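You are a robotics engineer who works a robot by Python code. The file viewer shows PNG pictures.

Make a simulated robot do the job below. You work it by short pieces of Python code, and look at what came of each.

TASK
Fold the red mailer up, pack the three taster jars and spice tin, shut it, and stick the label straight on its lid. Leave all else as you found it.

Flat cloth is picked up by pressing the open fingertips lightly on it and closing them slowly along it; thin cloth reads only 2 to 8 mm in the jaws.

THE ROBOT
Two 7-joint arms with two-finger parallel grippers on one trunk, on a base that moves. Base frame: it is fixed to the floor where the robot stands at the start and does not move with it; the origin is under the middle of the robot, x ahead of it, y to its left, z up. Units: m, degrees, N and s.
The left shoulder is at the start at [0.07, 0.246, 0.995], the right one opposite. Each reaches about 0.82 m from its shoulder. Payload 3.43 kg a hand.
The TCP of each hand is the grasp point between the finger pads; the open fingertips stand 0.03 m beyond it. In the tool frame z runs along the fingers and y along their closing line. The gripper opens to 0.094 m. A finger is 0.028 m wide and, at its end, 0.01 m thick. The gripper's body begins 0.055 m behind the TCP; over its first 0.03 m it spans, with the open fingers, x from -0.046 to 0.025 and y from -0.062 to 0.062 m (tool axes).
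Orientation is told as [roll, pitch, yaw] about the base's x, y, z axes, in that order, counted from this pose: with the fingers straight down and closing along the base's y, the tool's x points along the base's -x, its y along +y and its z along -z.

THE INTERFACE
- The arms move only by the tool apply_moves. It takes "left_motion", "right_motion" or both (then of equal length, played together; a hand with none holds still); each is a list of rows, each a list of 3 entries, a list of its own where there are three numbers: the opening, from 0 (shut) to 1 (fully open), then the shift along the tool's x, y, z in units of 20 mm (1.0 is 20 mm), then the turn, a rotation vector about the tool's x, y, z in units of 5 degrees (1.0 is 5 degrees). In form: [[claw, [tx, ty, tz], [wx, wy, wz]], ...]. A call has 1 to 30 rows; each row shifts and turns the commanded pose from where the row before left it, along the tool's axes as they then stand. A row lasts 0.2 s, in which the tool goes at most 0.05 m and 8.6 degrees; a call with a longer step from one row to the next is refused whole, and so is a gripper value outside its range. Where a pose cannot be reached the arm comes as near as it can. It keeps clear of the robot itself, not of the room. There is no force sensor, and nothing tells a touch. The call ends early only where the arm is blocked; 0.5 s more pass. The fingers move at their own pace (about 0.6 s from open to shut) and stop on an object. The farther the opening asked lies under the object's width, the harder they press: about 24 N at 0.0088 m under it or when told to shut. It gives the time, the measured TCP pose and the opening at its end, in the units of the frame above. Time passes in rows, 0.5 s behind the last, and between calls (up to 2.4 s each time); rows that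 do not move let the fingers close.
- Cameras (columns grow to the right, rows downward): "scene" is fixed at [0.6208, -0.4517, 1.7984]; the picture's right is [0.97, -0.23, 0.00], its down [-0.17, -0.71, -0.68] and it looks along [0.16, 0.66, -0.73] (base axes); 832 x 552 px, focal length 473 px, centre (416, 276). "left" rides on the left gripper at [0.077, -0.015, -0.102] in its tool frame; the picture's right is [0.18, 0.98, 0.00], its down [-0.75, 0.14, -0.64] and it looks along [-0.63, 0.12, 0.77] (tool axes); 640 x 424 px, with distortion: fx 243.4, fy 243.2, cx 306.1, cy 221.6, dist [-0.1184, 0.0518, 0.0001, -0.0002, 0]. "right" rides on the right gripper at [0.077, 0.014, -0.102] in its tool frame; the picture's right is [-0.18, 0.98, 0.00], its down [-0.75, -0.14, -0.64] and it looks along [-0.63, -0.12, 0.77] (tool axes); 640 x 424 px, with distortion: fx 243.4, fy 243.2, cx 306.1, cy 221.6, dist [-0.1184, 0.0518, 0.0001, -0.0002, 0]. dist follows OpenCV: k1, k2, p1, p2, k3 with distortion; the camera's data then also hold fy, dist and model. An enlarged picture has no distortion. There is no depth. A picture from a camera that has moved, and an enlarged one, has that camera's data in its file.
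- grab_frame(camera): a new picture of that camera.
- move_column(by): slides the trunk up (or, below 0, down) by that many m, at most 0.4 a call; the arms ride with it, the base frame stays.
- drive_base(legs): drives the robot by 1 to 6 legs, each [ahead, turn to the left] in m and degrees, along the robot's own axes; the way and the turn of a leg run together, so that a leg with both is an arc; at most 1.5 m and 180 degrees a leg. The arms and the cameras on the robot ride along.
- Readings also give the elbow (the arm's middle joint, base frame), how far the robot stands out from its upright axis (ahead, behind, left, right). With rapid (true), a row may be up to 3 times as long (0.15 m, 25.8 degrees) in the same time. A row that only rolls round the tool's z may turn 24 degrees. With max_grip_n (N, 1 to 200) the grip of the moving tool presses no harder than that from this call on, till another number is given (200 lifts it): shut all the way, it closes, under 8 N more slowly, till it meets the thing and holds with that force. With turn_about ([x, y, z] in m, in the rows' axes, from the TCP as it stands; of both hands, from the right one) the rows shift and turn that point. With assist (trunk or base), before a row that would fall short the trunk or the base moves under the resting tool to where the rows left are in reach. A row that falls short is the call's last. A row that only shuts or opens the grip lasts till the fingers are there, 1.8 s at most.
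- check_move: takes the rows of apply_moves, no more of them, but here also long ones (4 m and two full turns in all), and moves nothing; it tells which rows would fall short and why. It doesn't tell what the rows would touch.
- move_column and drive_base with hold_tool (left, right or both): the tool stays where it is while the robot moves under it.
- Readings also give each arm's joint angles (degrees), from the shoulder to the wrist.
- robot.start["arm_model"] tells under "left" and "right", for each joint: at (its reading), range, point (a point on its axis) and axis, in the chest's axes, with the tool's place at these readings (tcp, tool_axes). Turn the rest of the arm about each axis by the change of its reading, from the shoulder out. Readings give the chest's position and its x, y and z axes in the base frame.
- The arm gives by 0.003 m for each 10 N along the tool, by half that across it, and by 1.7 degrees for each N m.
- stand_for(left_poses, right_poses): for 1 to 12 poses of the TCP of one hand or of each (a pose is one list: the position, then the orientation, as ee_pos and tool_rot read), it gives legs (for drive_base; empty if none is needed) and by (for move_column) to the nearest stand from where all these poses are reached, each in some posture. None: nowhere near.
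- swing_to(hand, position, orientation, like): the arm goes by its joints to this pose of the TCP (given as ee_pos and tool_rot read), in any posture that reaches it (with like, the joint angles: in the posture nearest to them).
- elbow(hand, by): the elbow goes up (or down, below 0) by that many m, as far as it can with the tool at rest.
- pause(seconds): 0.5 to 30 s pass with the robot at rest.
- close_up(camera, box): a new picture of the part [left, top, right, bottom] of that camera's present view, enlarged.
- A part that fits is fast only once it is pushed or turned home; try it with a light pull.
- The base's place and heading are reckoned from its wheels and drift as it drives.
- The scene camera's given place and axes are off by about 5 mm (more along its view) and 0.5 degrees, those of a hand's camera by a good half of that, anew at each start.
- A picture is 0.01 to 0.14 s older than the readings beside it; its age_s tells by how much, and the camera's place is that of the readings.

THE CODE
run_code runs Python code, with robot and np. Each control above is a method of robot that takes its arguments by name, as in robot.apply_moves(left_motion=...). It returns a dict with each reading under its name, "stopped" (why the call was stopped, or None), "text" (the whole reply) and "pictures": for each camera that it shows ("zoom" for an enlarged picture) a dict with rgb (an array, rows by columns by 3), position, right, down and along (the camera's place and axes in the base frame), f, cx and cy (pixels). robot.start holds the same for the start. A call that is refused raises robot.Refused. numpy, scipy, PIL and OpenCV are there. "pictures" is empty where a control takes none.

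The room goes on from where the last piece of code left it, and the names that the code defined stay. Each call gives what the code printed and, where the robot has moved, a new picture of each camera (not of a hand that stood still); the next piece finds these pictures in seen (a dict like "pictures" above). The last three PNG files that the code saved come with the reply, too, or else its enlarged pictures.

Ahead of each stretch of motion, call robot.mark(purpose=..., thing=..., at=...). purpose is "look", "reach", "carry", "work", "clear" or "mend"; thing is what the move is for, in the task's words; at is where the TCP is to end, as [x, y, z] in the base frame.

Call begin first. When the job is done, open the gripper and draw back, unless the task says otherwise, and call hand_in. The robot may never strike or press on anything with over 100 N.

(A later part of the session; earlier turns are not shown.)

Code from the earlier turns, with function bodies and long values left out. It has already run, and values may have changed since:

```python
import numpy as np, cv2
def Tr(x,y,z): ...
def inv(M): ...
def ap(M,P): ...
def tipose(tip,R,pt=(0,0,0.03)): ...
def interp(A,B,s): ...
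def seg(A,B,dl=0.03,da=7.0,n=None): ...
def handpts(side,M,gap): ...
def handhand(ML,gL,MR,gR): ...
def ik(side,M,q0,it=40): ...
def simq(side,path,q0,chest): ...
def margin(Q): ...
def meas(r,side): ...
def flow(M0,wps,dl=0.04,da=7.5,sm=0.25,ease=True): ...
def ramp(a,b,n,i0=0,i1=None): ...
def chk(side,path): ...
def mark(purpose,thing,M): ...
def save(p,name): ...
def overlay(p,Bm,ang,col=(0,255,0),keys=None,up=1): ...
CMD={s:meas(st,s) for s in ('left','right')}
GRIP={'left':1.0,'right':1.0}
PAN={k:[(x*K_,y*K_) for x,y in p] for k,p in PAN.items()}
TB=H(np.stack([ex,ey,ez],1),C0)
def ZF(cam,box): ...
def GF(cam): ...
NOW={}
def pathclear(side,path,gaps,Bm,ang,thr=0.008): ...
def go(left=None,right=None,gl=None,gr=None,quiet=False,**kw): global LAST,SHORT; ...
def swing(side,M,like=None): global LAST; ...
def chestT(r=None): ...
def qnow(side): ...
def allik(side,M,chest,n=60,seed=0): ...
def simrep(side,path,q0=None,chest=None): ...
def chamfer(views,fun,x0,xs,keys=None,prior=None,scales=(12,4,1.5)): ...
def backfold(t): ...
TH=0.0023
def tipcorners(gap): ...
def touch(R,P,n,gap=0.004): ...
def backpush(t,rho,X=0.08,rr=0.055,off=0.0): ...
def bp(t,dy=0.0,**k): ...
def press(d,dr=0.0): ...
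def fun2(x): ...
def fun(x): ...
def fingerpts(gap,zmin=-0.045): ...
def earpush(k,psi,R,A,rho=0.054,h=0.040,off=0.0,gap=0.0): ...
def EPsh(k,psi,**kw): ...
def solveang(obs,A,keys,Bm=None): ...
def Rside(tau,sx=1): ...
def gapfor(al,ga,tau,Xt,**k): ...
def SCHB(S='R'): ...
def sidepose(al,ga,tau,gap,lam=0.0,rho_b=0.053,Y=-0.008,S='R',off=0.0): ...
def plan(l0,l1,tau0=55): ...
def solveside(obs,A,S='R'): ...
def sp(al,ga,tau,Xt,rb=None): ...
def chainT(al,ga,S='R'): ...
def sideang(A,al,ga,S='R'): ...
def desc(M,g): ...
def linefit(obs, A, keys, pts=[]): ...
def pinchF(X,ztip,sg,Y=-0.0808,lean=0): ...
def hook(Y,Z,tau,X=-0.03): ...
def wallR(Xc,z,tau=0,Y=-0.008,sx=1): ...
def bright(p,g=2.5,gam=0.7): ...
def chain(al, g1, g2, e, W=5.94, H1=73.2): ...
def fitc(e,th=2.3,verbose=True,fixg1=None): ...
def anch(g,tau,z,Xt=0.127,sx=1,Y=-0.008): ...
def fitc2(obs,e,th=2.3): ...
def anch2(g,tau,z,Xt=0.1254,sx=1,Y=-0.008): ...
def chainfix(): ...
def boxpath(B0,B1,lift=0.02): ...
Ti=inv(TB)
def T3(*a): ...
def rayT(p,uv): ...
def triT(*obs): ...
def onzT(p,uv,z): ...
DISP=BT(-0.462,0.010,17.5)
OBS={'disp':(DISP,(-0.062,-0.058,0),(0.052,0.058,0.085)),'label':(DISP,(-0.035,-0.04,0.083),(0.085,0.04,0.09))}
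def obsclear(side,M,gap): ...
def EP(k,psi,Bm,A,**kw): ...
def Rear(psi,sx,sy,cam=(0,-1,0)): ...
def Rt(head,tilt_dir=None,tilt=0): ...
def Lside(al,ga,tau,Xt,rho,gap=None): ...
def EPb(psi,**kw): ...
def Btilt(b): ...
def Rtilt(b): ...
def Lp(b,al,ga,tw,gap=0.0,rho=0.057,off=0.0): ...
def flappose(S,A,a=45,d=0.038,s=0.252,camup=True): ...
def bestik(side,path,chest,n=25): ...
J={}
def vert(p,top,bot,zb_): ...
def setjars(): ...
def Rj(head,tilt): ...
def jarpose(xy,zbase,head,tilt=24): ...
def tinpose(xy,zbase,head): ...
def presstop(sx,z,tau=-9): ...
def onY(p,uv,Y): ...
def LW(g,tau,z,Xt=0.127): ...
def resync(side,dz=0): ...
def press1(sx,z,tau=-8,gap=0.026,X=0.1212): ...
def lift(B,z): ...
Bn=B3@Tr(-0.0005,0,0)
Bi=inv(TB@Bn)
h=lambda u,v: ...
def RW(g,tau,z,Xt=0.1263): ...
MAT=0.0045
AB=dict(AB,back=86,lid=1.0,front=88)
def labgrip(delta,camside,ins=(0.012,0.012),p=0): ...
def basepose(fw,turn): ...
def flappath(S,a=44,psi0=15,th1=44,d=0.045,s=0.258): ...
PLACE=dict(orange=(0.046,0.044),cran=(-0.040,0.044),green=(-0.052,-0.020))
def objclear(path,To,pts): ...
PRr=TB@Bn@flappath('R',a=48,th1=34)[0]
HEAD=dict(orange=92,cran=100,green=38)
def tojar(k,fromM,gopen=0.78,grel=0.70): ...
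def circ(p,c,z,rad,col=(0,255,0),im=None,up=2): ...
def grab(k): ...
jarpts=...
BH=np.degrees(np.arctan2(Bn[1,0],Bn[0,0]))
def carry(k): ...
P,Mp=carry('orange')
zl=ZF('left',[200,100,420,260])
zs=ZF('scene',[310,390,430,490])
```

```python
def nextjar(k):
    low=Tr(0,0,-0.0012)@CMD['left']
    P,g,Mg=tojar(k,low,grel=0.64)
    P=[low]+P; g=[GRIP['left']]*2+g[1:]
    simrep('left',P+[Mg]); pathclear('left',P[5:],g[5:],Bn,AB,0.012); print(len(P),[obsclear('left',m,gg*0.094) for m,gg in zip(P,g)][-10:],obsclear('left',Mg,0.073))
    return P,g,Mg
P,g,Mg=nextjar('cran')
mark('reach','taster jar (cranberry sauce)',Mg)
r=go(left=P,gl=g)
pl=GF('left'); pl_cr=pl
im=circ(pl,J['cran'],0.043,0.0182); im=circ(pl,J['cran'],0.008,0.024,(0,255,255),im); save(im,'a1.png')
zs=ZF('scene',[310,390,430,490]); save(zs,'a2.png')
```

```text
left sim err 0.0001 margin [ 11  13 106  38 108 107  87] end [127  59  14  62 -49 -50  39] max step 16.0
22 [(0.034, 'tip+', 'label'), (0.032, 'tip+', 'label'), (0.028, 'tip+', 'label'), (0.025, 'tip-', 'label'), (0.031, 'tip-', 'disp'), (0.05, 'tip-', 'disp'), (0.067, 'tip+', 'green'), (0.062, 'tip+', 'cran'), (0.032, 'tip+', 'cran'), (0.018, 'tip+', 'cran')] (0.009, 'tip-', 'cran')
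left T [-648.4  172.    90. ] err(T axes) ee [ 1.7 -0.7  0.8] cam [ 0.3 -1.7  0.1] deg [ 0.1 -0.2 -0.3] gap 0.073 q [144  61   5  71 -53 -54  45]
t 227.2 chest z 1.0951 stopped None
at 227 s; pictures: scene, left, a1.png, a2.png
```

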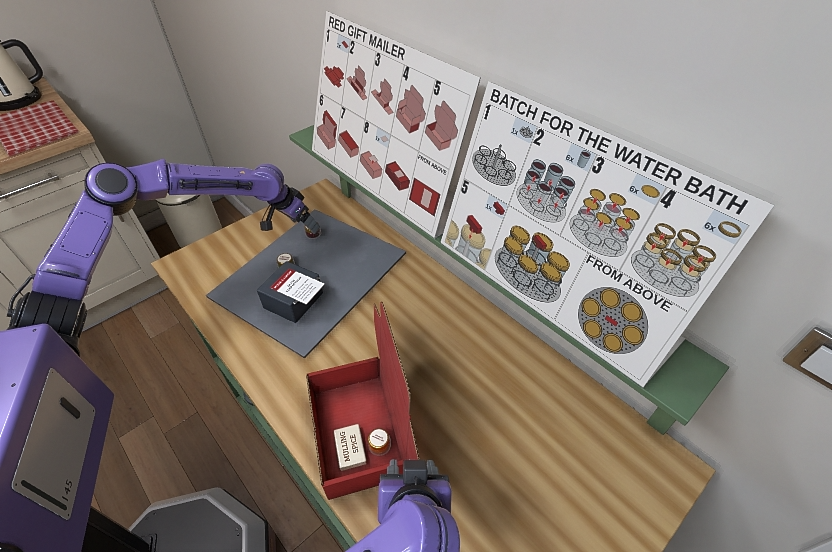

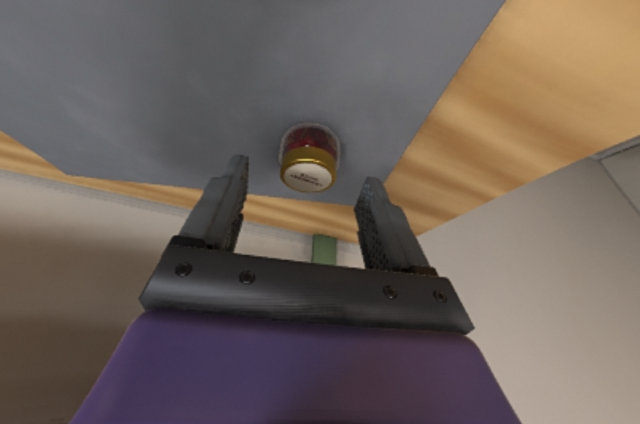

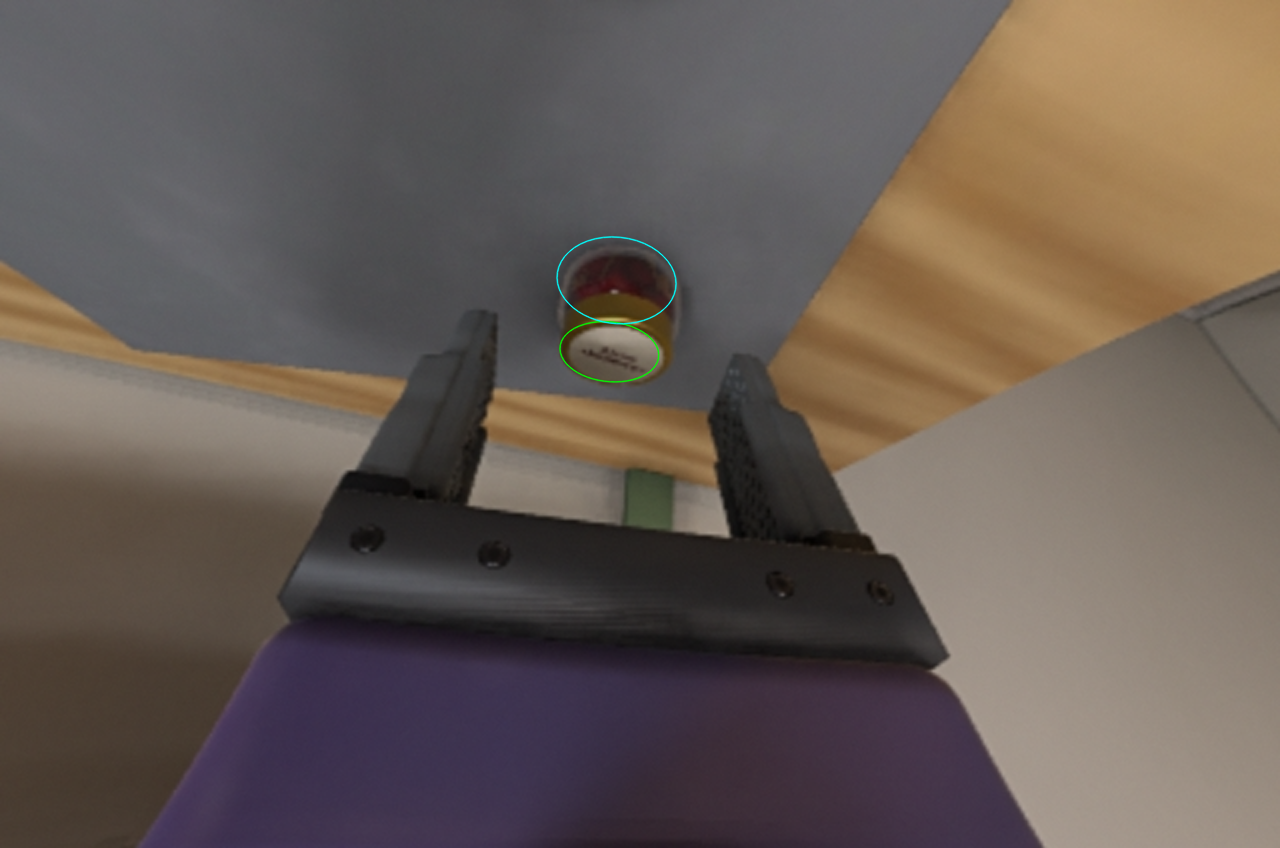

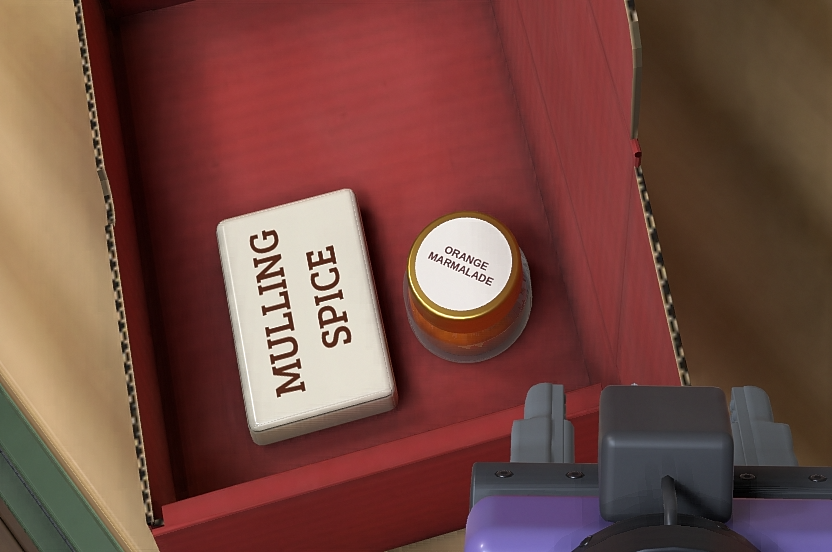

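```python
resync('left')
c=onzT(pl_cr,h(615,354),0.043); print(c); J['cran']=c; OBS['cran']=(Tr(c[0],c[1],0),(-0.024,-0.024,0),(0.024,0.024,0.044))
OBS['in_or']=(Bn@Tr(0.046,0.042,0),(-0.024,-0.024,0),(0.024,0.024,0.039)); OBS['in_tin']=(Bn@Tr(0.038,-0.02,0),(-0.042,-0.027,0),(0.042,0.027,0.02))
Mg=grab('cran')
if 0.043<LAST['left_finger_gap']<0.050 and not SHORT:
    P,Mp=carry('cran')
    mark('carry','taster jar (cranberry sauce)',Mp)
    r=go(left=P)
zs=ZF('scene',[300,360,430,490]); save(zs,'a2.png')
```

```text
[-0.6562  0.1996  0.043 ]
left T [-654.9  192.8   43.1] err(T axes) ee [-0.1  0.9  0.3] cam [ 0.1  0.2 -1.5] deg [-0.  -0.1  0.1] gap 0.0468 q [128  59  13  62 -48 -50  39]
t 229.8 chest z 1.0932 stopped None
left sim err 0.0002 margin [  8  25 109  41 108 104  96] end [121   2  34  80 -54 -44  76] max step 11.0
  row 22 [('tip+', 'base', 9.0), ('tip-', 'base', 9.0)] table 0.0105 tip+
  row 23 [('tip+', 'base', 6.1), ('tip-', 'base', 6.1)] table 0.0075 tip+
24 (0.019, 'tip-', 'in_tin') (0.012, 'wb', 20) (np.float64(0.1614), 'body', 'tip+')
left T [-89.5 -32.2  37.8] err(T axes) ee [ 0.6  3.8 -1.8] cam [ 0.9  3.3 -0.6] deg [-0.3  0.2  0.1] gap 0.0468 q [120   1  34  79 -53 -45  75]
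t 235.1 chest z 1.0941 stopped None
at 235 s; pictures: scene, left, a2.png
```

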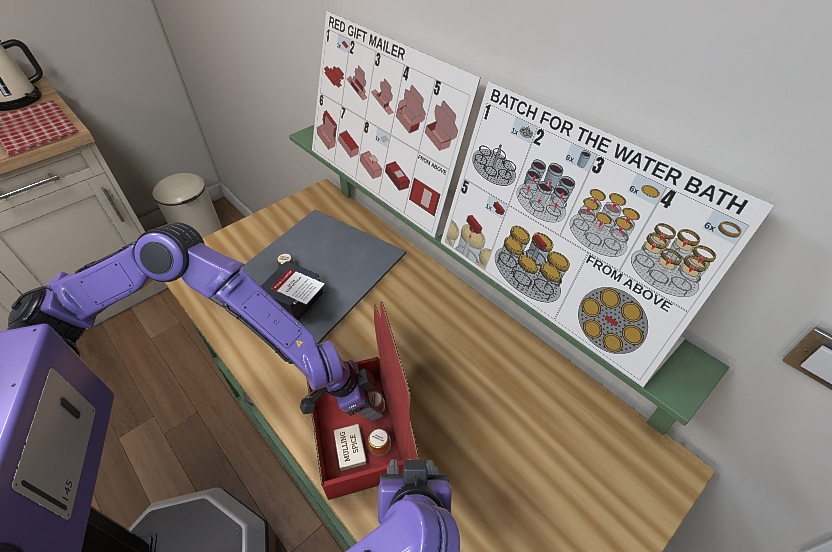

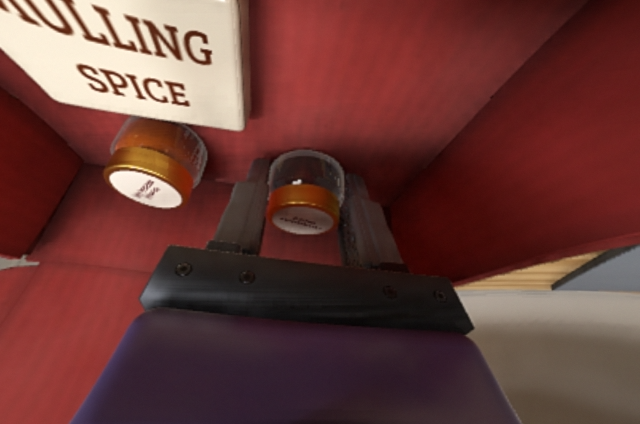

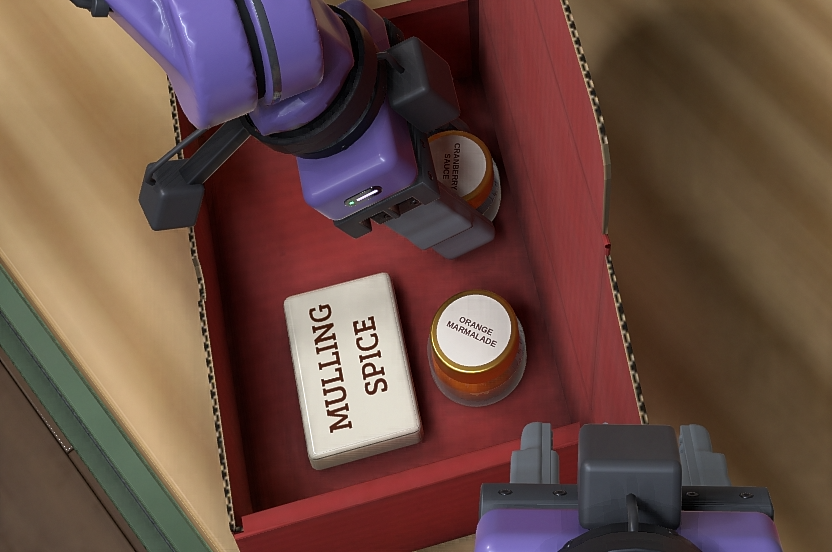

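```python
def resync(side,dz=0,wr=0.35):
    Me=meas(LAST,side); Mc=interp(NOW[side],Me,0.4); Mr=interp(CMD[side],Mc,wr); Mr[:3,3]=Mc[:3,3]; Mr[2,3]+=dz; CMD[side]=Mr
J['green']=np.array([-0.586,0.065,0.043]); OBS['green']=(Tr(-0.586,0.065,0),(-0.024,-0.024,0),(0.024,0.024,0.044))
OBS['in_cr']=(Bn@Tr(-0.040,0.045,0),(-0.024,-0.024,0),(0.024,0.024,0.039))
OBS['disp']=(DISP,(-0.058,-0.058,0),(0.052,0.058,0.083))
P,g,Mg=nextjar('green')
o=OBS.pop('green'); print(obsclear('left',Mg,0.070),obsclear('left',P[-1],0.070)); OBS['green']=o
```

```text
left sim err 0.0002 margin [  0  24 110  27  91  50  96] end [ 170  116   25   94  -73 -100    1] max step 18.0
19 [(0.055, 'tip+', 'label'), (0.036, 'tip+', 'label'), (0.038, 'tip+', 'label'), (0.039, 'tip+', 'label'), (0.037, 'tip-', 'label'), (0.034, 'tip-', 'label'), (0.035, 'tip-', 'label'), (0.038, 'tip-', 'disp'), (0.023, 'tip-', 'disp'), (0.021, 'tip+', 'green')] (0.003, 'tip-', 'green')
(0.011, 'tip-', 'disp') (0.03, 'tip-', 'disp')
at 235 s; pictures: none, as the robot has not moved
```

```python
o=OBS['green']
for hd in (45,52,60):
    HEAD['green']=hd; low=CMD['left']; P,g,Mg=tojar('green',low,gopen=0.70,grel=0.64)
    Q=simrep('left',P+[Mg]); OBS.pop('green'); print(hd,obsclear('left',Mg,0.066),min(obsclear('left',m,0.066) for m in P[6:])); OBS['green']=o
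```

```text
left sim err 0.0002 margin [  0  24 110  26  86  50  96] end [ 170  119   26   96  -78 -100    9] max step 19.0
45 (0.008, 'tip-', 'disp') (0.02, 'tip-', 'disp')
left sim err 0.0001 margin [  0  24 110  26  82  50  96] end [ 170  121   26   99  -82 -101   17] max step 21.0
52 (0.008, 'tip-', 'disp') (0.015, 'tip-', 'disp')
left sim err 0.0002 margin [  0  24 110  25  78  50  96] end [ 170  122   26  101  -86 -102   26] max step 23.0
60 (0.007, 'fin-', 'disp') (0.011, 'tip-', 'disp')
at 235 s; pictures: none, as the robot has not moved
```

```python
HEAD['green']=42; ch=chestT(); q0=qnow('left')
P,g,Mg=tojar('green',CMD['left'],gopen=0.72,grel=0.64)
print(chk('left',P+[Mg])[:400])
import copy
Mgp=TB@Bn@jarpose(PLACE['green'],0,90)
back=flow(Mg,[Tr(0,0,0.11)@Mg,Tr(0,0,0.1)@Mgp,Mgp],dl=0.038)
PLf=[TB@Bn@m for m in flappath('L',a=56,th1=34,d=0.047)]; preL=PLf[0]@Tr(0,0,-0.055)
toflap=flow(Mgp,[Tr(0,0,0.1)@Mgp,preL])
S=allik('left',CMD['left'],ch,n=30); S=[q for q in S if q[5]<0 and abs(q[6]-q0[6])<70]; S.sort(key=lambda q:q[2])
for q in [q0]+S:
    _,_,Pj=ik('left',inv(ch)@CMD['left'],q,it=1)
    Q,w=simq('left',P+[Mg]+back+toflap+PLf,q,ch); n1=len(P)+1; n2=n1+len(back); n3=n2+len(toflap)
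    print(np.round(q).astype(int),'err %.4f'%w,'pick',np.round(Q[n1-1]).astype(int),int(margin(Q[:n2]).min()),'pre',np.round(Q[n3-1]).astype(int),'end',np.round(Q[-1]).astype(int),int(margin(Q[n3:]).min()))
print(LAST['left_elbow'])
```

```text
every row is in reach
[120   1  34  79 -53 -45  75] err 0.0002 pick [ 170  118   25   95  -76 -100    5] 0 pre [111  36  75  52 -15 -98 -27] end [ 143   11   29  128 -126  -71  166] 5
[127 -12  18  80 -26 -32  57] err 0.0015 pick [156  45 -29  95  11 -35 -61] 0 pre [123  29  45  52   7 -91 -39] end [ 147    3   26  128 -127  -65  172] 0
[ 99  19  68  80 -81 -73  88] err 0.0002 pick [115  98  59  95 -64 -73  -3] 26 pre [ 101   36   96   52  -28 -106  -19] end [ 115   40   56  128 -129  -92  142] 15
[  68   20  110   80 -101 -102   88] err 0.0002 pick [ 50  97 118  95 -59 -64  -7] 10 pre [  82   27  142   52  -51 -130   -3] end [  61   46  108  128 -142 -104  113] 4
[  60   16  122   80 -107 -109   86] err 0.0002 pick [ 41  98 125  95 -58 -63  -8] 0 pre [  80   25  147   52  -53 -134   -1] end [  56   45  113  128 -144 -104  110] 0
[  49    6  140   80 -121 -118   79] err 0.0002 pick [ 41  98 125  95 -58 -63  -8] 0 pre [  80   25  147   52  -53 -134   -1] end [  56   45  113  128 -144 -104  110] 0
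[0.3315, 0.2359, 1.2186]
at 235 s; pictures: scene
```

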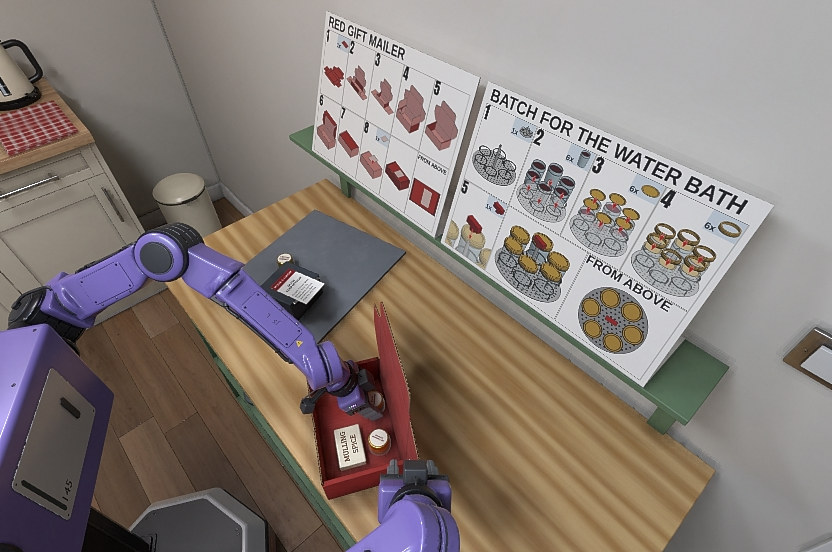

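```python
def elbz(side,q,M):
    _,_,Pj=ik(side,inv(chestT())@M,np.array(q,float),it=20); return ap(chestT(),np.array(Pj)[3])
e0=elbz('left',q0,CMD['left']); e1=elbz('left',[99,19,68,80,-81,-73,88],CMD['left']); print(e0,e1)
if abs(e0[2]-LAST['left_elbow'][2])<0.02:
    low=Tr(0,0,-0.0008)@CMD['left']
    mark('clear','taster jar (cranberry sauce)',low)
    r=go(left=[low]*2,gl=[GRIP['left'],0.64])
    r=robot.elbow(hand='left',by=float(e1[2]-e0[2])); LAST=r; print(np.round(r['left_joint angles']),r['left_elbow'],r['stopped'],np.round((np.array(r['left_ee_pos'])-CMD['left'][:3,3])*1000,1))
```

```text
[0.3313 0.2358 1.221 ] [0.35   0.3148 1.127 ]
left T [-89.4 -32.2  37.6] err(T axes) ee [ 0.7  3.9 -1.2] cam [ 1.1  3.3 -0. ] deg [-0.3  0.2  0.1] gap 0.0608 q [120   1  34  79 -53 -45  75]
t 236.0 chest z 1.0941 stopped None
[ 98.  19.  69.  79. -81. -74.  88.] [0.3492, 0.3149, 1.1238] None [ 3.5  1.5 -1.4]
at 237 s; pictures: scene, left
```

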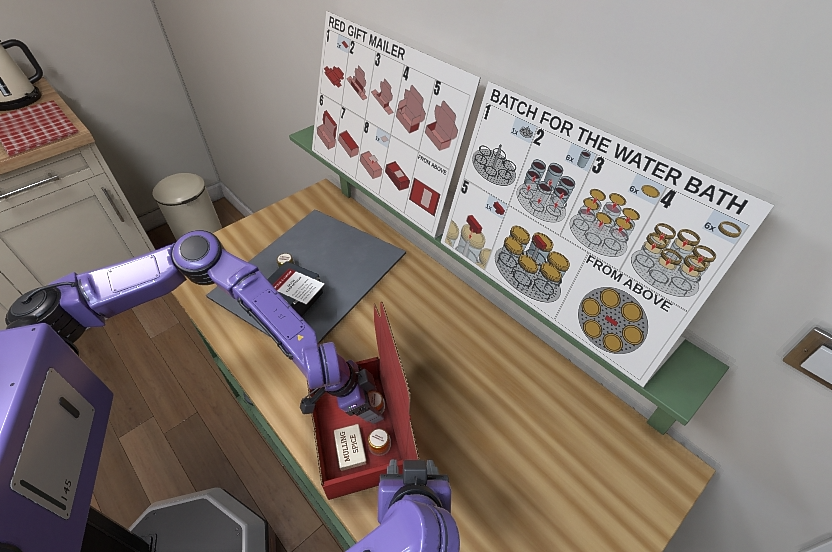

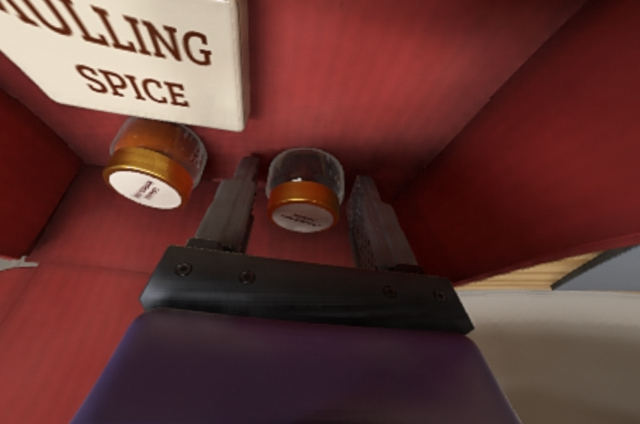

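```python
resync('left',wr=0.6)
P,g,Mg=tojar('green',CMD['left'],gopen=0.72,grel=0.64); P=P[2:]; g=g[2:]
simrep('left',P+[Mg]); pathclear('left',P[2:],g[2:],Bn,AB,0.012); print([obsclear('left',m,gg*0.094) for m,gg in zip(P,g)])
mark('reach','taster jar (green relish)',Mg)
r=go(left=P,gl=g)
pl=GF('left'); pl_gr=pl
im=circ(pl,J['green'],0.043,0.0182); im=circ(pl,J['green'],0.008,0.024,(0,255,255),im); save(im,'a1.png')
```

```text
left sim err 0.0001 margin [53 43 73 26 85 71 83] end [113  98  61  96 -64 -72  -3] max step 11.0
[(0.005, 'tip-', 'in_cr'), (0.029, 'tip-', 'in_cr'), (0.06, 'tip-', 'in_cr'), (0.077, 'tip-', 'in_cr'), (0.098, 'tip-', 'in_cr'), (0.095, 'tip+', 'label'), (0.057, 'tip+', 'label'), (0.036, 'tip+', 'label'), (0.038, 'tip+', 'label'), (0.039, 'tip+', 'label'), (0.037, 'tip-', 'label'), (0.034, 'tip-', 'label'), (0.034, 'tip-', 'label'), (0.037, 'tip-', 'disp'), (0.021, 'tip-', 'disp'), (0.021, 'tip+', 'green')]
left T [-608.3   44.    90. ] err(T axes) ee [-2.6 -2.3 -0.1] cam [-1.2 -2.6  0.7] deg [-0.1 -0.2 -0.1] gap 0.0676 q [118 103  65  99 -62 -85   1]
t 241.1 chest z 1.0968 stopped None
at 241 s; pictures: scene, left, a1.png
```

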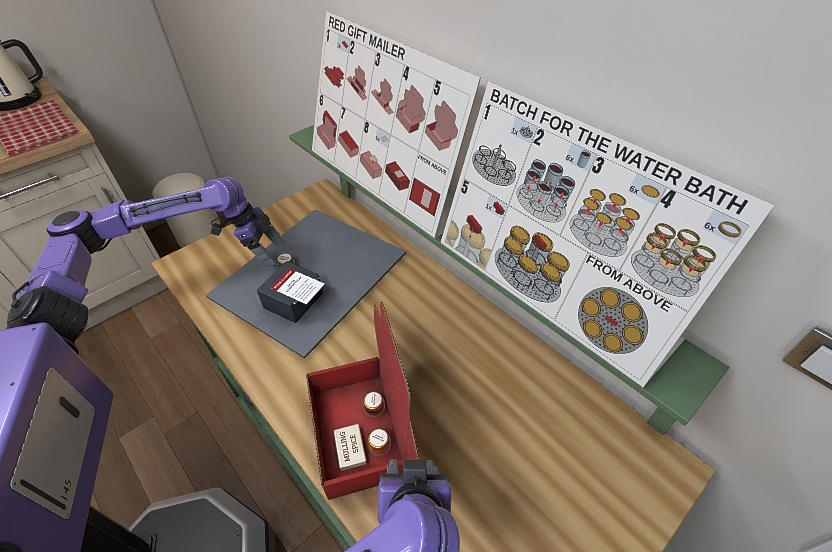

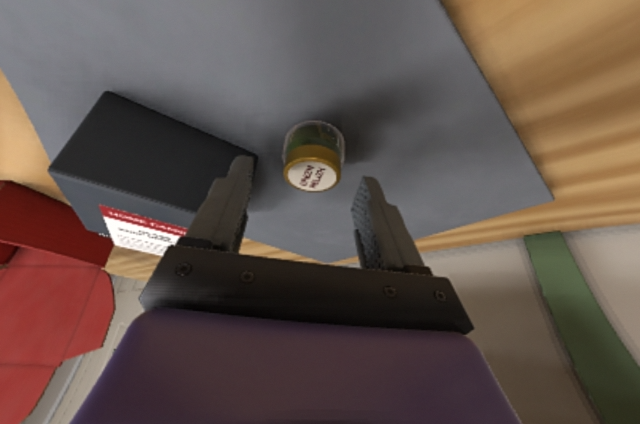

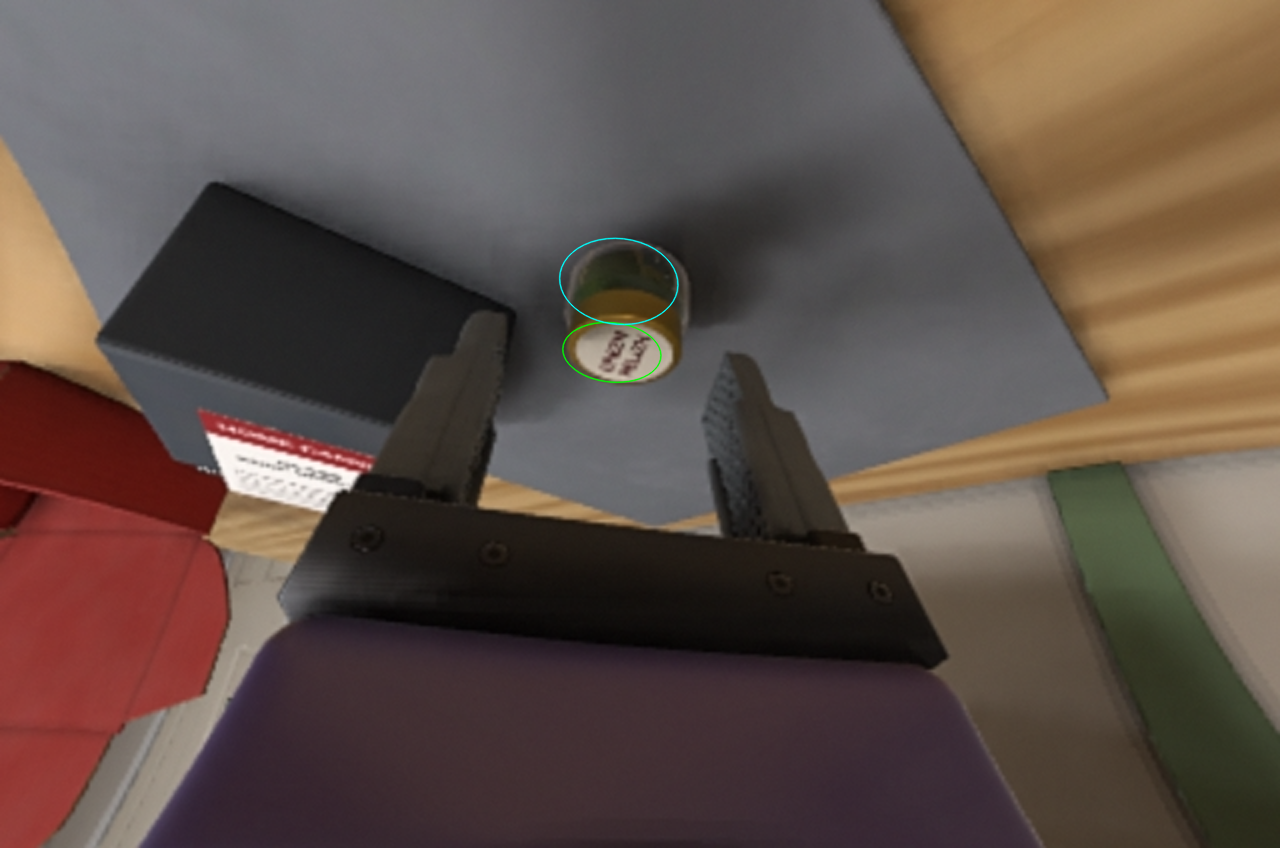

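```python
import inspect
resync('left')
J['green']=onzT(pl_gr,h(623,354),0.043); print(J['green'])
OBS['green']=(Tr(J['green'][0],J['green'][1],0),(-0.024,-0.024,0),(0.024,0.024,0.044))
Mg=TB@jarpose(J['green'],MAT,HEAD['green'])
print((Ti@CMD['left']).round(4),(Ti@Mg).round(4))
o=OBS.pop('green'); print([obsclear('left',m,0.0676) for m in seg(CMD['left'],Mg,n=5)]); OBS['green']=o
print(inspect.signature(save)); 
pp=GF('left'); ps=GF('scene')
from PIL import Image
Image.fromarray(pp['rgb']).resize((1280,848)).save('a.png'); Image.fromarray(ps['rgb']).resize((1664,1104)).save('b.png')
```

```text
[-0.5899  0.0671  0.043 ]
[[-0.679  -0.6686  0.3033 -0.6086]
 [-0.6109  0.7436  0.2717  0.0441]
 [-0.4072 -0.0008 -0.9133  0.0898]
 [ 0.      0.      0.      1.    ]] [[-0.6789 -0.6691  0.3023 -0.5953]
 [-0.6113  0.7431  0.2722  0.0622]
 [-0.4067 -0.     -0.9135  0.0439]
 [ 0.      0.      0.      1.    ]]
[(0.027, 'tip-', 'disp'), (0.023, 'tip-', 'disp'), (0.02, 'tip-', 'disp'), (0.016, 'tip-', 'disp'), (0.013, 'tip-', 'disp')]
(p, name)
at 241 s; pictures: a.png, b.png
```

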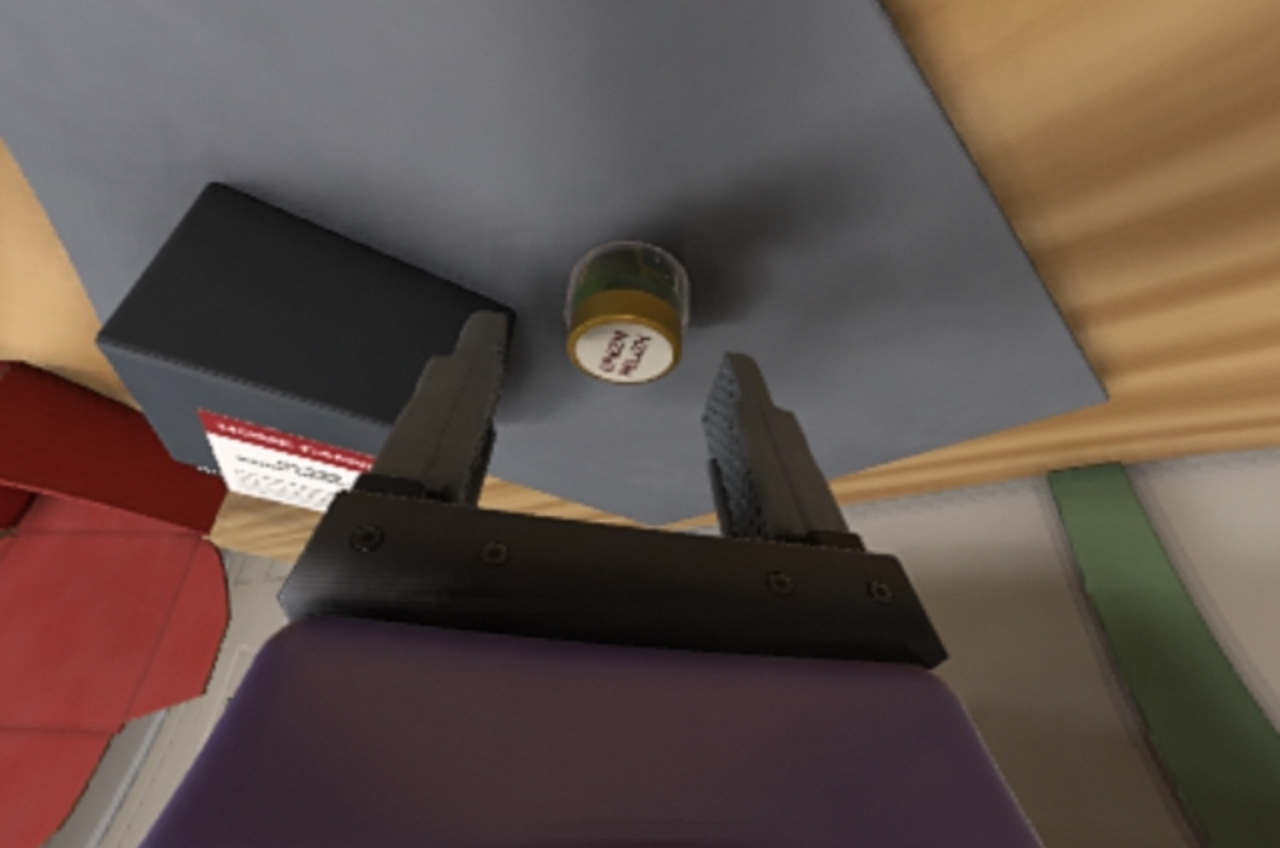

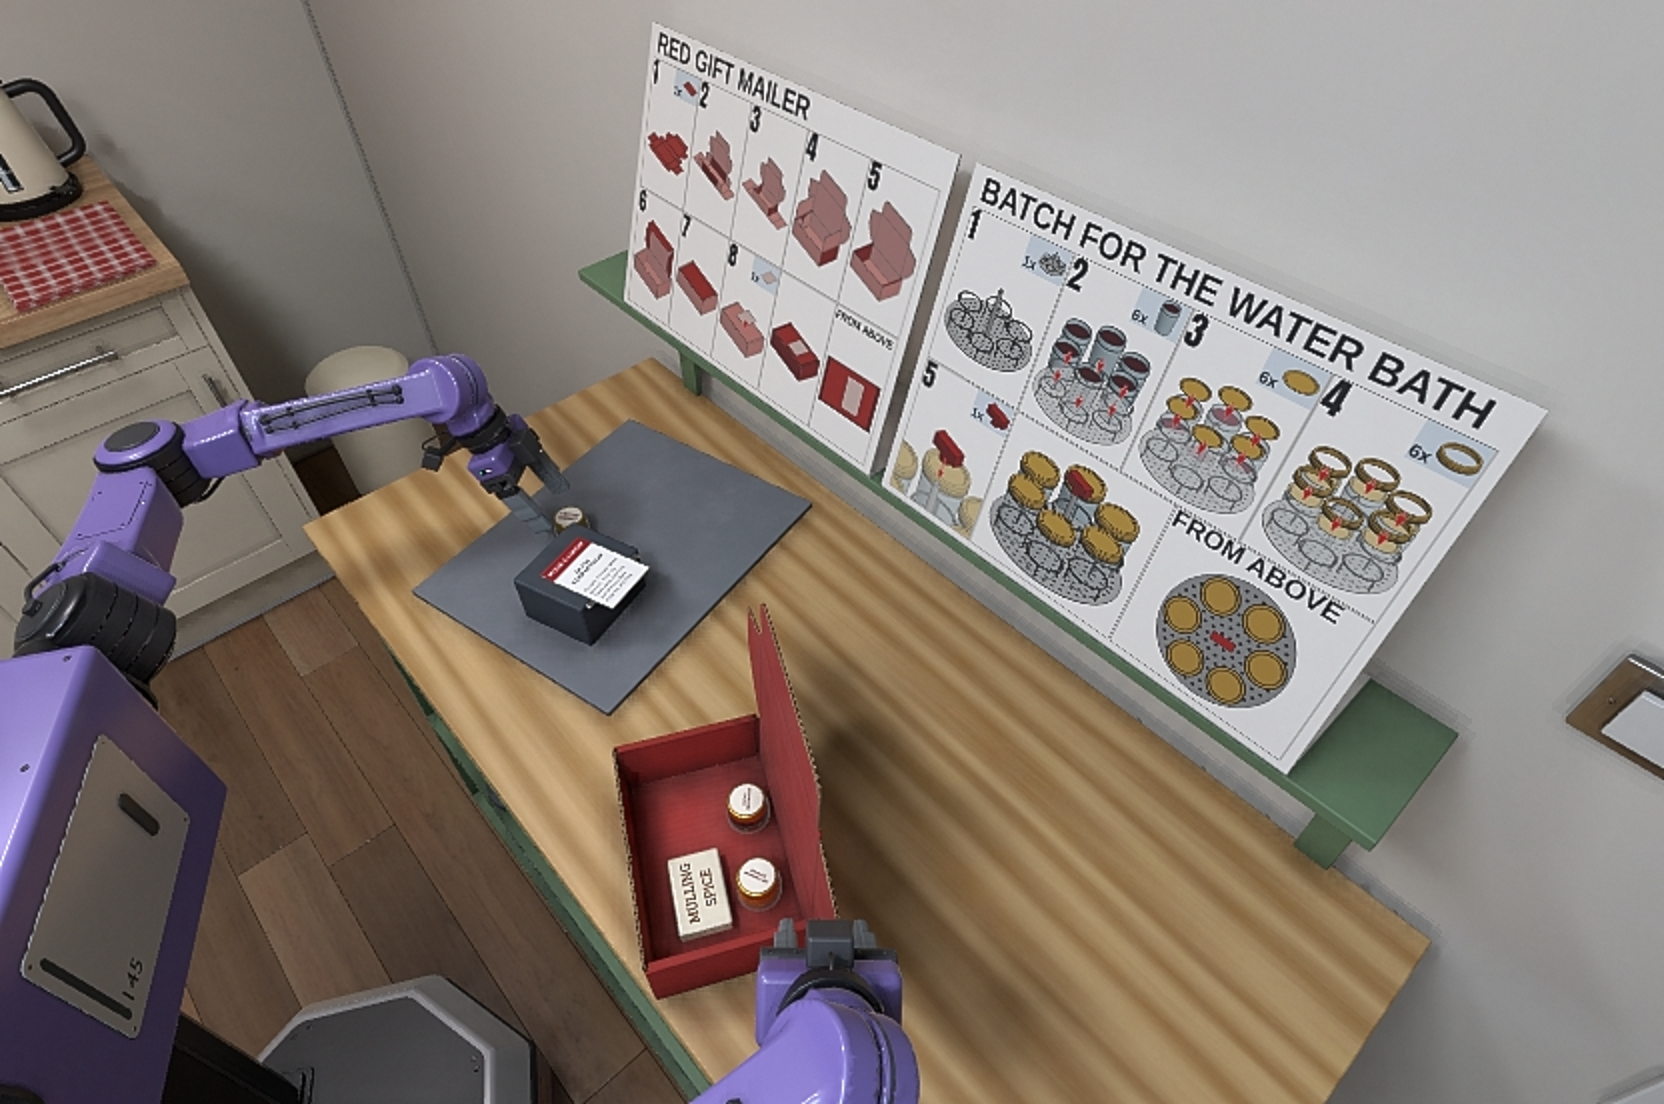

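```python
Mg=grab('green')
print([k for k in LAST.keys()])
P,Mp=carry('green')
```

```text
left T [-594.2   62.5   43.3] err(T axes) ee [ 0.6  0.1 -0.5] cam [ 1.5  0.4 -0.8] deg [-0.1 -0.3  0.4] gap 0.0469 q [116  98  58  95 -64 -72  -3]
t 243.4 chest z 1.0968 stopped None
['stopped', 'text', 'time', 'left_ee_pos', 'left_tool_rot', 'left_finger_gap', 'left_joint angles', 'left_elbow', 'right_ee_pos', 'right_tool_rot', 'right_finger_gap', 'right_joint angles', 'right_elbow', "left joints allow a turn about the tool's z of", 'trunk travel left (down, up)', 'robot x, y, heading', 'stands out', 'chest position', 'chest axes', 'pictures']
left sim err 0.0000 margin [49 48 76 26 79 69 72] end [103  26  64  98 -85 -74 100] max step 9.0
  row 20 [('tip+', 'base', 8.8), ('tip-', 'base', 8.8)] table 0.0105 tip+
  row 21 [('tip+', 'base', 5.8), ('tip-', 'base', 5.8), ('body', 'strL', 8.9), ('body', 'inL', 8.9)] table 0.0075 tip+
22 (0.014, 'tip-', 'in_tin') (0.018, 'in_cr', 17) (np.float64(0.1832), 'body', 'tip+')
at 243 s; pictures: scene, left
```

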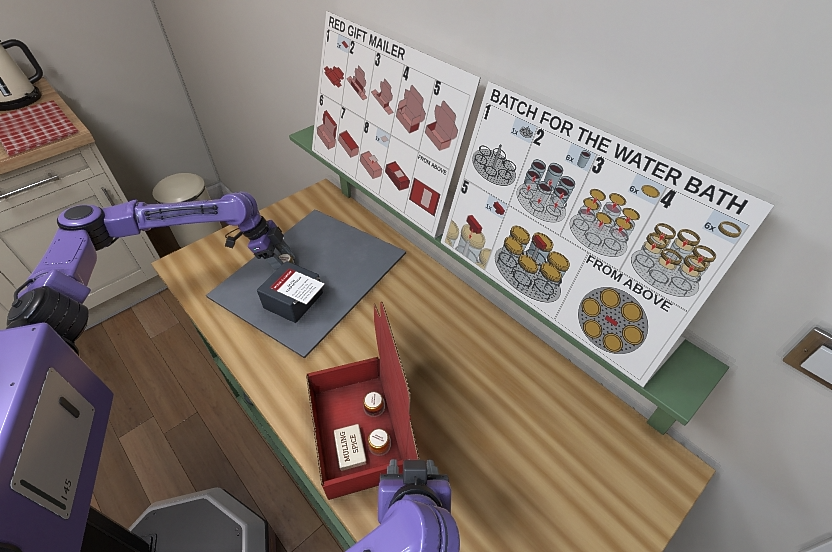

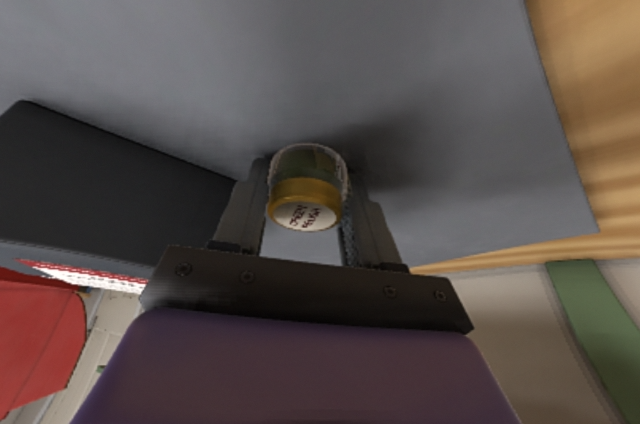

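```python
mark('carry','taster jar',Mp); r=go(left=P)
pz=ZF('scene',[280,300,460,500]); 
pl=GF('left')
Image.fromarray(pl['rgb']).resize((1280,848)).save('a.png'); Image.fromarray(pz['rgb']).save('b.png')
```

```text
left T [-126.1  -83.    38.5] err(T axes) ee [3.3 1.8 0.3] cam [ 3.   2.9 -0.8] deg [-0.3 -0.2  0. ] gap 0.0469 q [102  26  66  97 -85 -75 100]
t 248.2 chest z 1.0971 stopped None
at 248 s; pictures: scene, left, a.png, b.png
```

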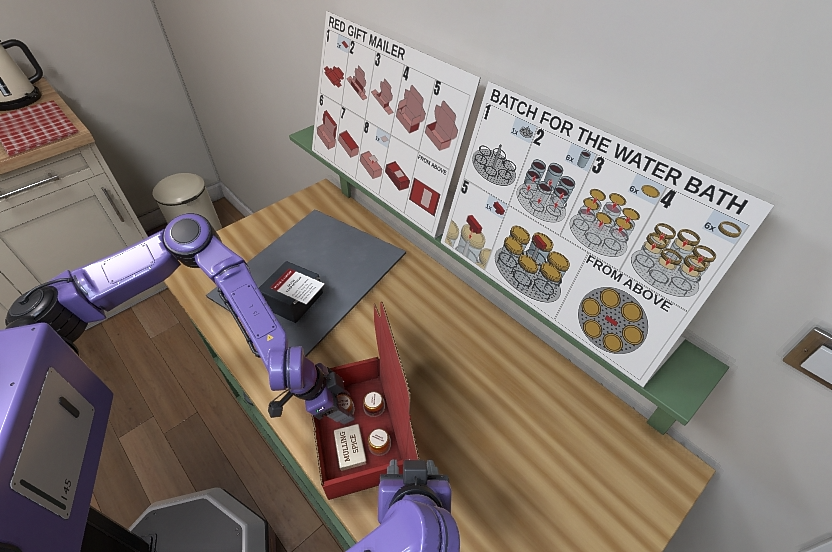

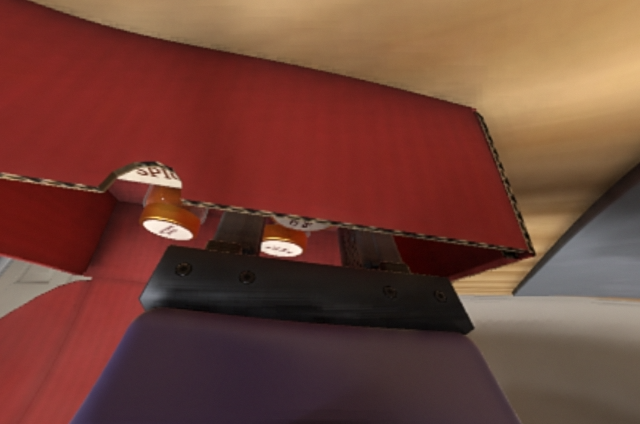

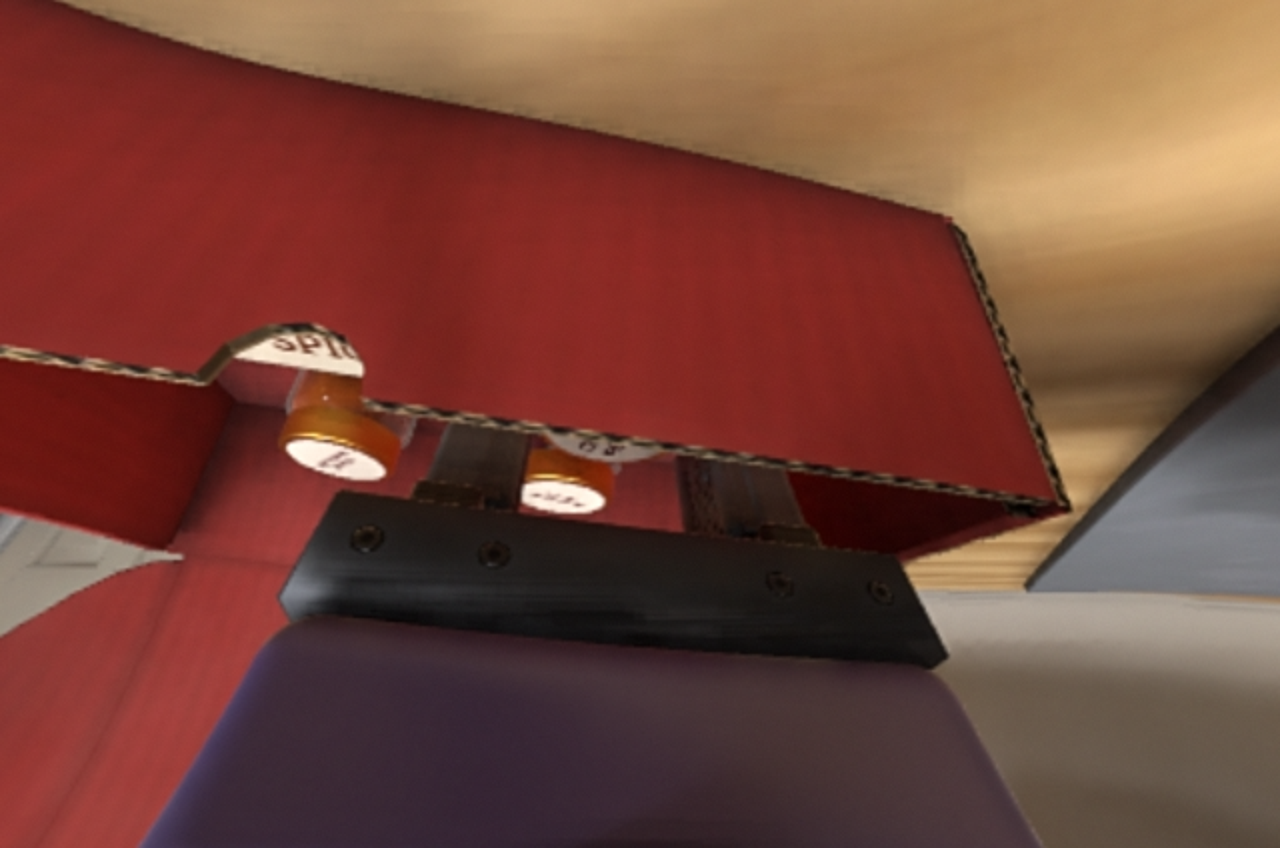

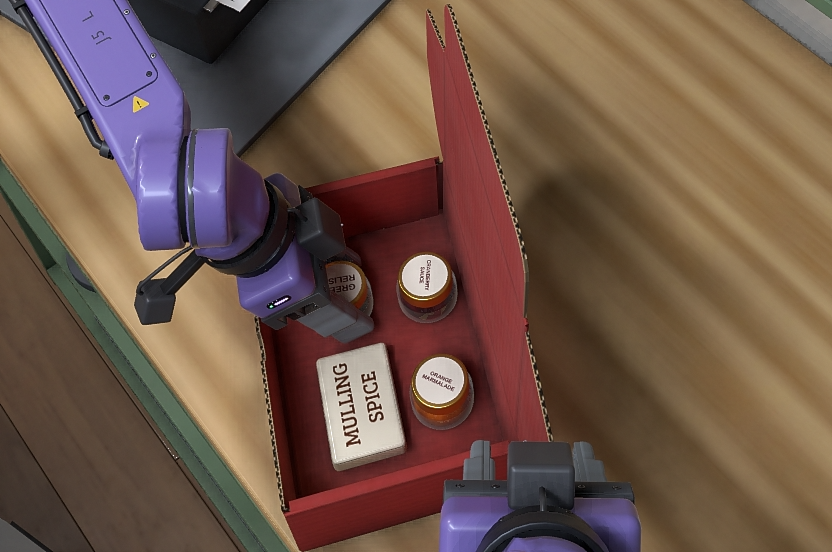

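```python
np.set_printoptions(precision=4,suppress=True,linewidth=160)
PL=flappath('L',a=56,th1=34,d=0.047); PR=flappath('R',a=48,th1=34)
BB=TB@Bn
for nm,P_ in (('L',PL),('R',PR)):
    for i in (0,5,11,18):
        m=P_[i]; print(nm,i,'tcp',(m[:3,3]*1000).round(),'z',m[:3,2].round(2),'x',m[:3,0].round(2))
print('cur L',(Bi@CMD['left']))
print('cur R',(Bi@CMD['right']), (Bi@PRr if PRr.shape==(4,4) else None))
for k,v in PAN.items():
    if k in('lid','tuck','duL','duR','front'): print(k,v)
print(TH)
print({k:(v.min(0).round(3),v.max(0).round(3),len(v)) for k,v in handpts('left',np.eye(4),0.0).items()})
```

```text
L 0 tcp [-174.   76.  204.] z [ 0.54  0.1  -0.84] x [-0.8  -0.24 -0.55]
L 5 tcp [-153.   43.  205.] z [ 0.35  0.39 -0.85] x [-0.52 -0.67 -0.52]
L 11 tcp [-108.   28.  206.] z [-0.04  0.51 -0.86] x [ 0.06 -0.86 -0.52]
L 18 tcp [-108.  -46.  145.] z [-0.04  0.93 -0.38] x [ 0.06 -0.37 -0.93]
R 0 tcp [175.  76. 201.] z [-0.65  0.13 -0.75] x [ 0.72 -0.23 -0.66]
R 5 tcp [154.  42. 203.] z [-0.42  0.48 -0.77] x [ 0.47 -0.61 -0.64]
R 11 tcp [108.  26. 204.] z [ 0.05  0.63 -0.78] x [-0.05 -0.78 -0.63]
R 18 tcp [108. -46. 142.] z [ 0.05  0.97 -0.24] x [-0.05 -0.24 -0.97]
cur L [[-0.     -1.      0.     -0.052 ]
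 [-0.9135  0.      0.4067 -0.0273]
 [-0.4067 -0.     -0.9135  0.0389]
 [ 0.      0.      0.      1.    ]]
cur R [[ 0.7155 -0.2639 -0.6468  0.213 ]
 [-0.2356 -0.9628  0.1321  0.0705]
 [-0.6576  0.0579 -0.7511  0.2426]
 [ 0.      0.      0.      1.    ]] [[ 0.7178 -0.2588 -0.6463  0.175 ]
 [-0.2271 -0.9646  0.1341  0.0757]
 [-0.6581  0.0506 -0.7512  0.2011]
 [ 0.      0.      0.      1.    ]]
front [(-119.7053, -152.35219999999998), (119.7053, -152.35219999999998), (119.7053, -79.63865), (-119.7053, -79.63865)]
lid [(-111.7909, 151.85755), (111.7909, 151.85755), (111.7909, 306.18835), (-111.7909, 306.18835)]
tuck [(-106.8444, 306.18835), (106.8444, 306.18835), (106.8444, 356.14799999999997), (100.90859999999999, 368.01959999999997), (89.03699999999999, 372.9661), (-89.03699999999999, 372.9661), (-100.90859999999999, 368.01959999999997), (-106.8444, 356.14799999999997)]
duR [(111.7909, 153.83615), (126.6304, 157.2987), (140.48059999999998, 166.20239999999998), (158.28799999999998, 188.9563), (175.1061, 218.6353), (175.1061, 276.0147), (111.7909, 298.27395)]
duL [(-111.7909, 298.27395), (-175.1061, 276.0147), (-175.1061, 218.6353), (-158.28799999999998, 188.9563), (-140.48059999999998, 166.20239999999998), (-126.6304, 157.2987), (-111.7909, 153.83615)]
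0.0023
{'tip+': (array([-0.014,  0.   ,  0.   ]), array([0.014, 0.01 , 0.03 ]), 125), 'fin+': (array([-0.014,  0.   , -0.045]), array([0.014, 0.015, 0.   ]), 125), 'car+': (array([-0.016,  0.   , -0.058]), array([ 0.016,  0.017, -0.045]), 125), 'tip-': (array([-0.014, -0.01 ,  0.   ]), array([0.014, 0.   , 0.03 ]), 125), 'fin-': (array([-0.014, -0.015, -0.045]), array([0.014, 0.   , 0.   ]), 125), 'car-': (array([-0.016, -0.017, -0.058]), array([ 0.016,  0.   , -0.045]), 125), 'body': (array([-0.046, -0.058, -0.085]), array([ 0.025,  0.058, -0.055]), 125), 'upper': (array([-0.06 , -0.05 , -0.125]), array([ 0.03 ,  0.05 , -0.078]), 125), 'wrist': (array([-0.045, -0.045, -0.235]), array([ 0.045,  0.045, -0.125]), 125), 'cam': (array([ 0.062, -0.035, -0.135]), array([ 0.108,  0.005, -0.092]), 125), 'brk': (array([ 0.03 , -0.025, -0.14 ]), array([ 0.07 , -0.005, -0.115]), 125)}
at 248 s; pictures: none, as the robot has not moved
```

```python
PLr=PL[0]; preL=BB@PLr@Tr(0,0,-0.055)
low=Tr(0,0,-0.0012)@CMD['left']
up=Tr(0,0,0.06)@low@Tr(0,0,-0.03)
def R_(s): return (Bi@interp(low,preL,s))[:3,:3]
w=[up,BB@tipose((-0.12,-0.01,0.165),R_(0.35)),BB@tipose((-0.195,0.035,0.235),R_(0.85)),preL]
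P=flow(low,w,dl=0.04,da=8,sm=0.15)
P=[low]*3+P; g=[GRIP['left']]*2+[0.64]*5+ramp(0.64,0.5,len(P)-7,0,4)
full=P+seg(preL,BB@PL[0],dl=0.02)+[BB@m for m in PL]
simrep('left',full)
pathclear('left',P[4:],g[4:],Bn,AB,0.015)
print(len(P),[obsclear('left',m,gg*0.094)[0] for m,gg in zip(P,g)])
simrep('right',seg(CMD['right'],BB@PR[0],dl=0.02)+[BB@m for m in PR])
print(min(handhand(BB@a,0.003,BB@b,0.003) for a,b in zip(PL,PR)))
```

```text
left sim err 0.0002 margin [49 49 52 16 35 59 29] end [ 115   39   55  128 -129  -92  143] max step 14.0
16 [0.021, 0.021, 0.008, 0.009, 0.042, 0.078, 0.098, 0.115, 0.135, 0.151, 0.169, 0.171, 0.163, 0.144, 0.109, 0.088]
right sim err 0.0001 margin [44 49 53 20 30 68 16] end [ 118   26   49  124 -134  -95  156] max step 14.0
(np.float64(0.0919), 'body', 'body')
at 248 s; pictures: none, as the robot has not moved
```

```python
mark('clear','taster jar',P[8]); 
robot.mark(purpose='reach',thing='red mailer dust flap',at=[float(v) for v in preL[:3,3]])
r=go(left=P,gl=g)
pl=GF('left'); pr=GF('right'); pz=ZF('scene',[270,290,470,510])
def ov(p,name,A=None,keys=None,up=2):
    im=overlay(p,TB@Bn,A or AB,keys=keys,up=up)
    (im if isinstance(im,Image.Image) else Image.fromarray(im)).save(name)
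ov(pl,'a.png',keys=['lid','duL','tuck','front','back']); ov(pr,'b.png',keys=['lid','duR','tuck','front','back']); ov(pz,'c.png',keys=['lid','duR','duL','tuck','front'],up=1)
```

```text
left T [-217.2   73.4  249.6] err(T axes) ee [1.7 3.6 0.4] cam [ 2.9  2.5 -0.2] deg [-0.1  0.3  0.3] gap 0.0467 q [ 102   35   94   51  -27 -106  -19]
t 252.4 chest z 1.093 stopped None
at 252 s; pictures: scene, left, a.png, b.png, c.png
```

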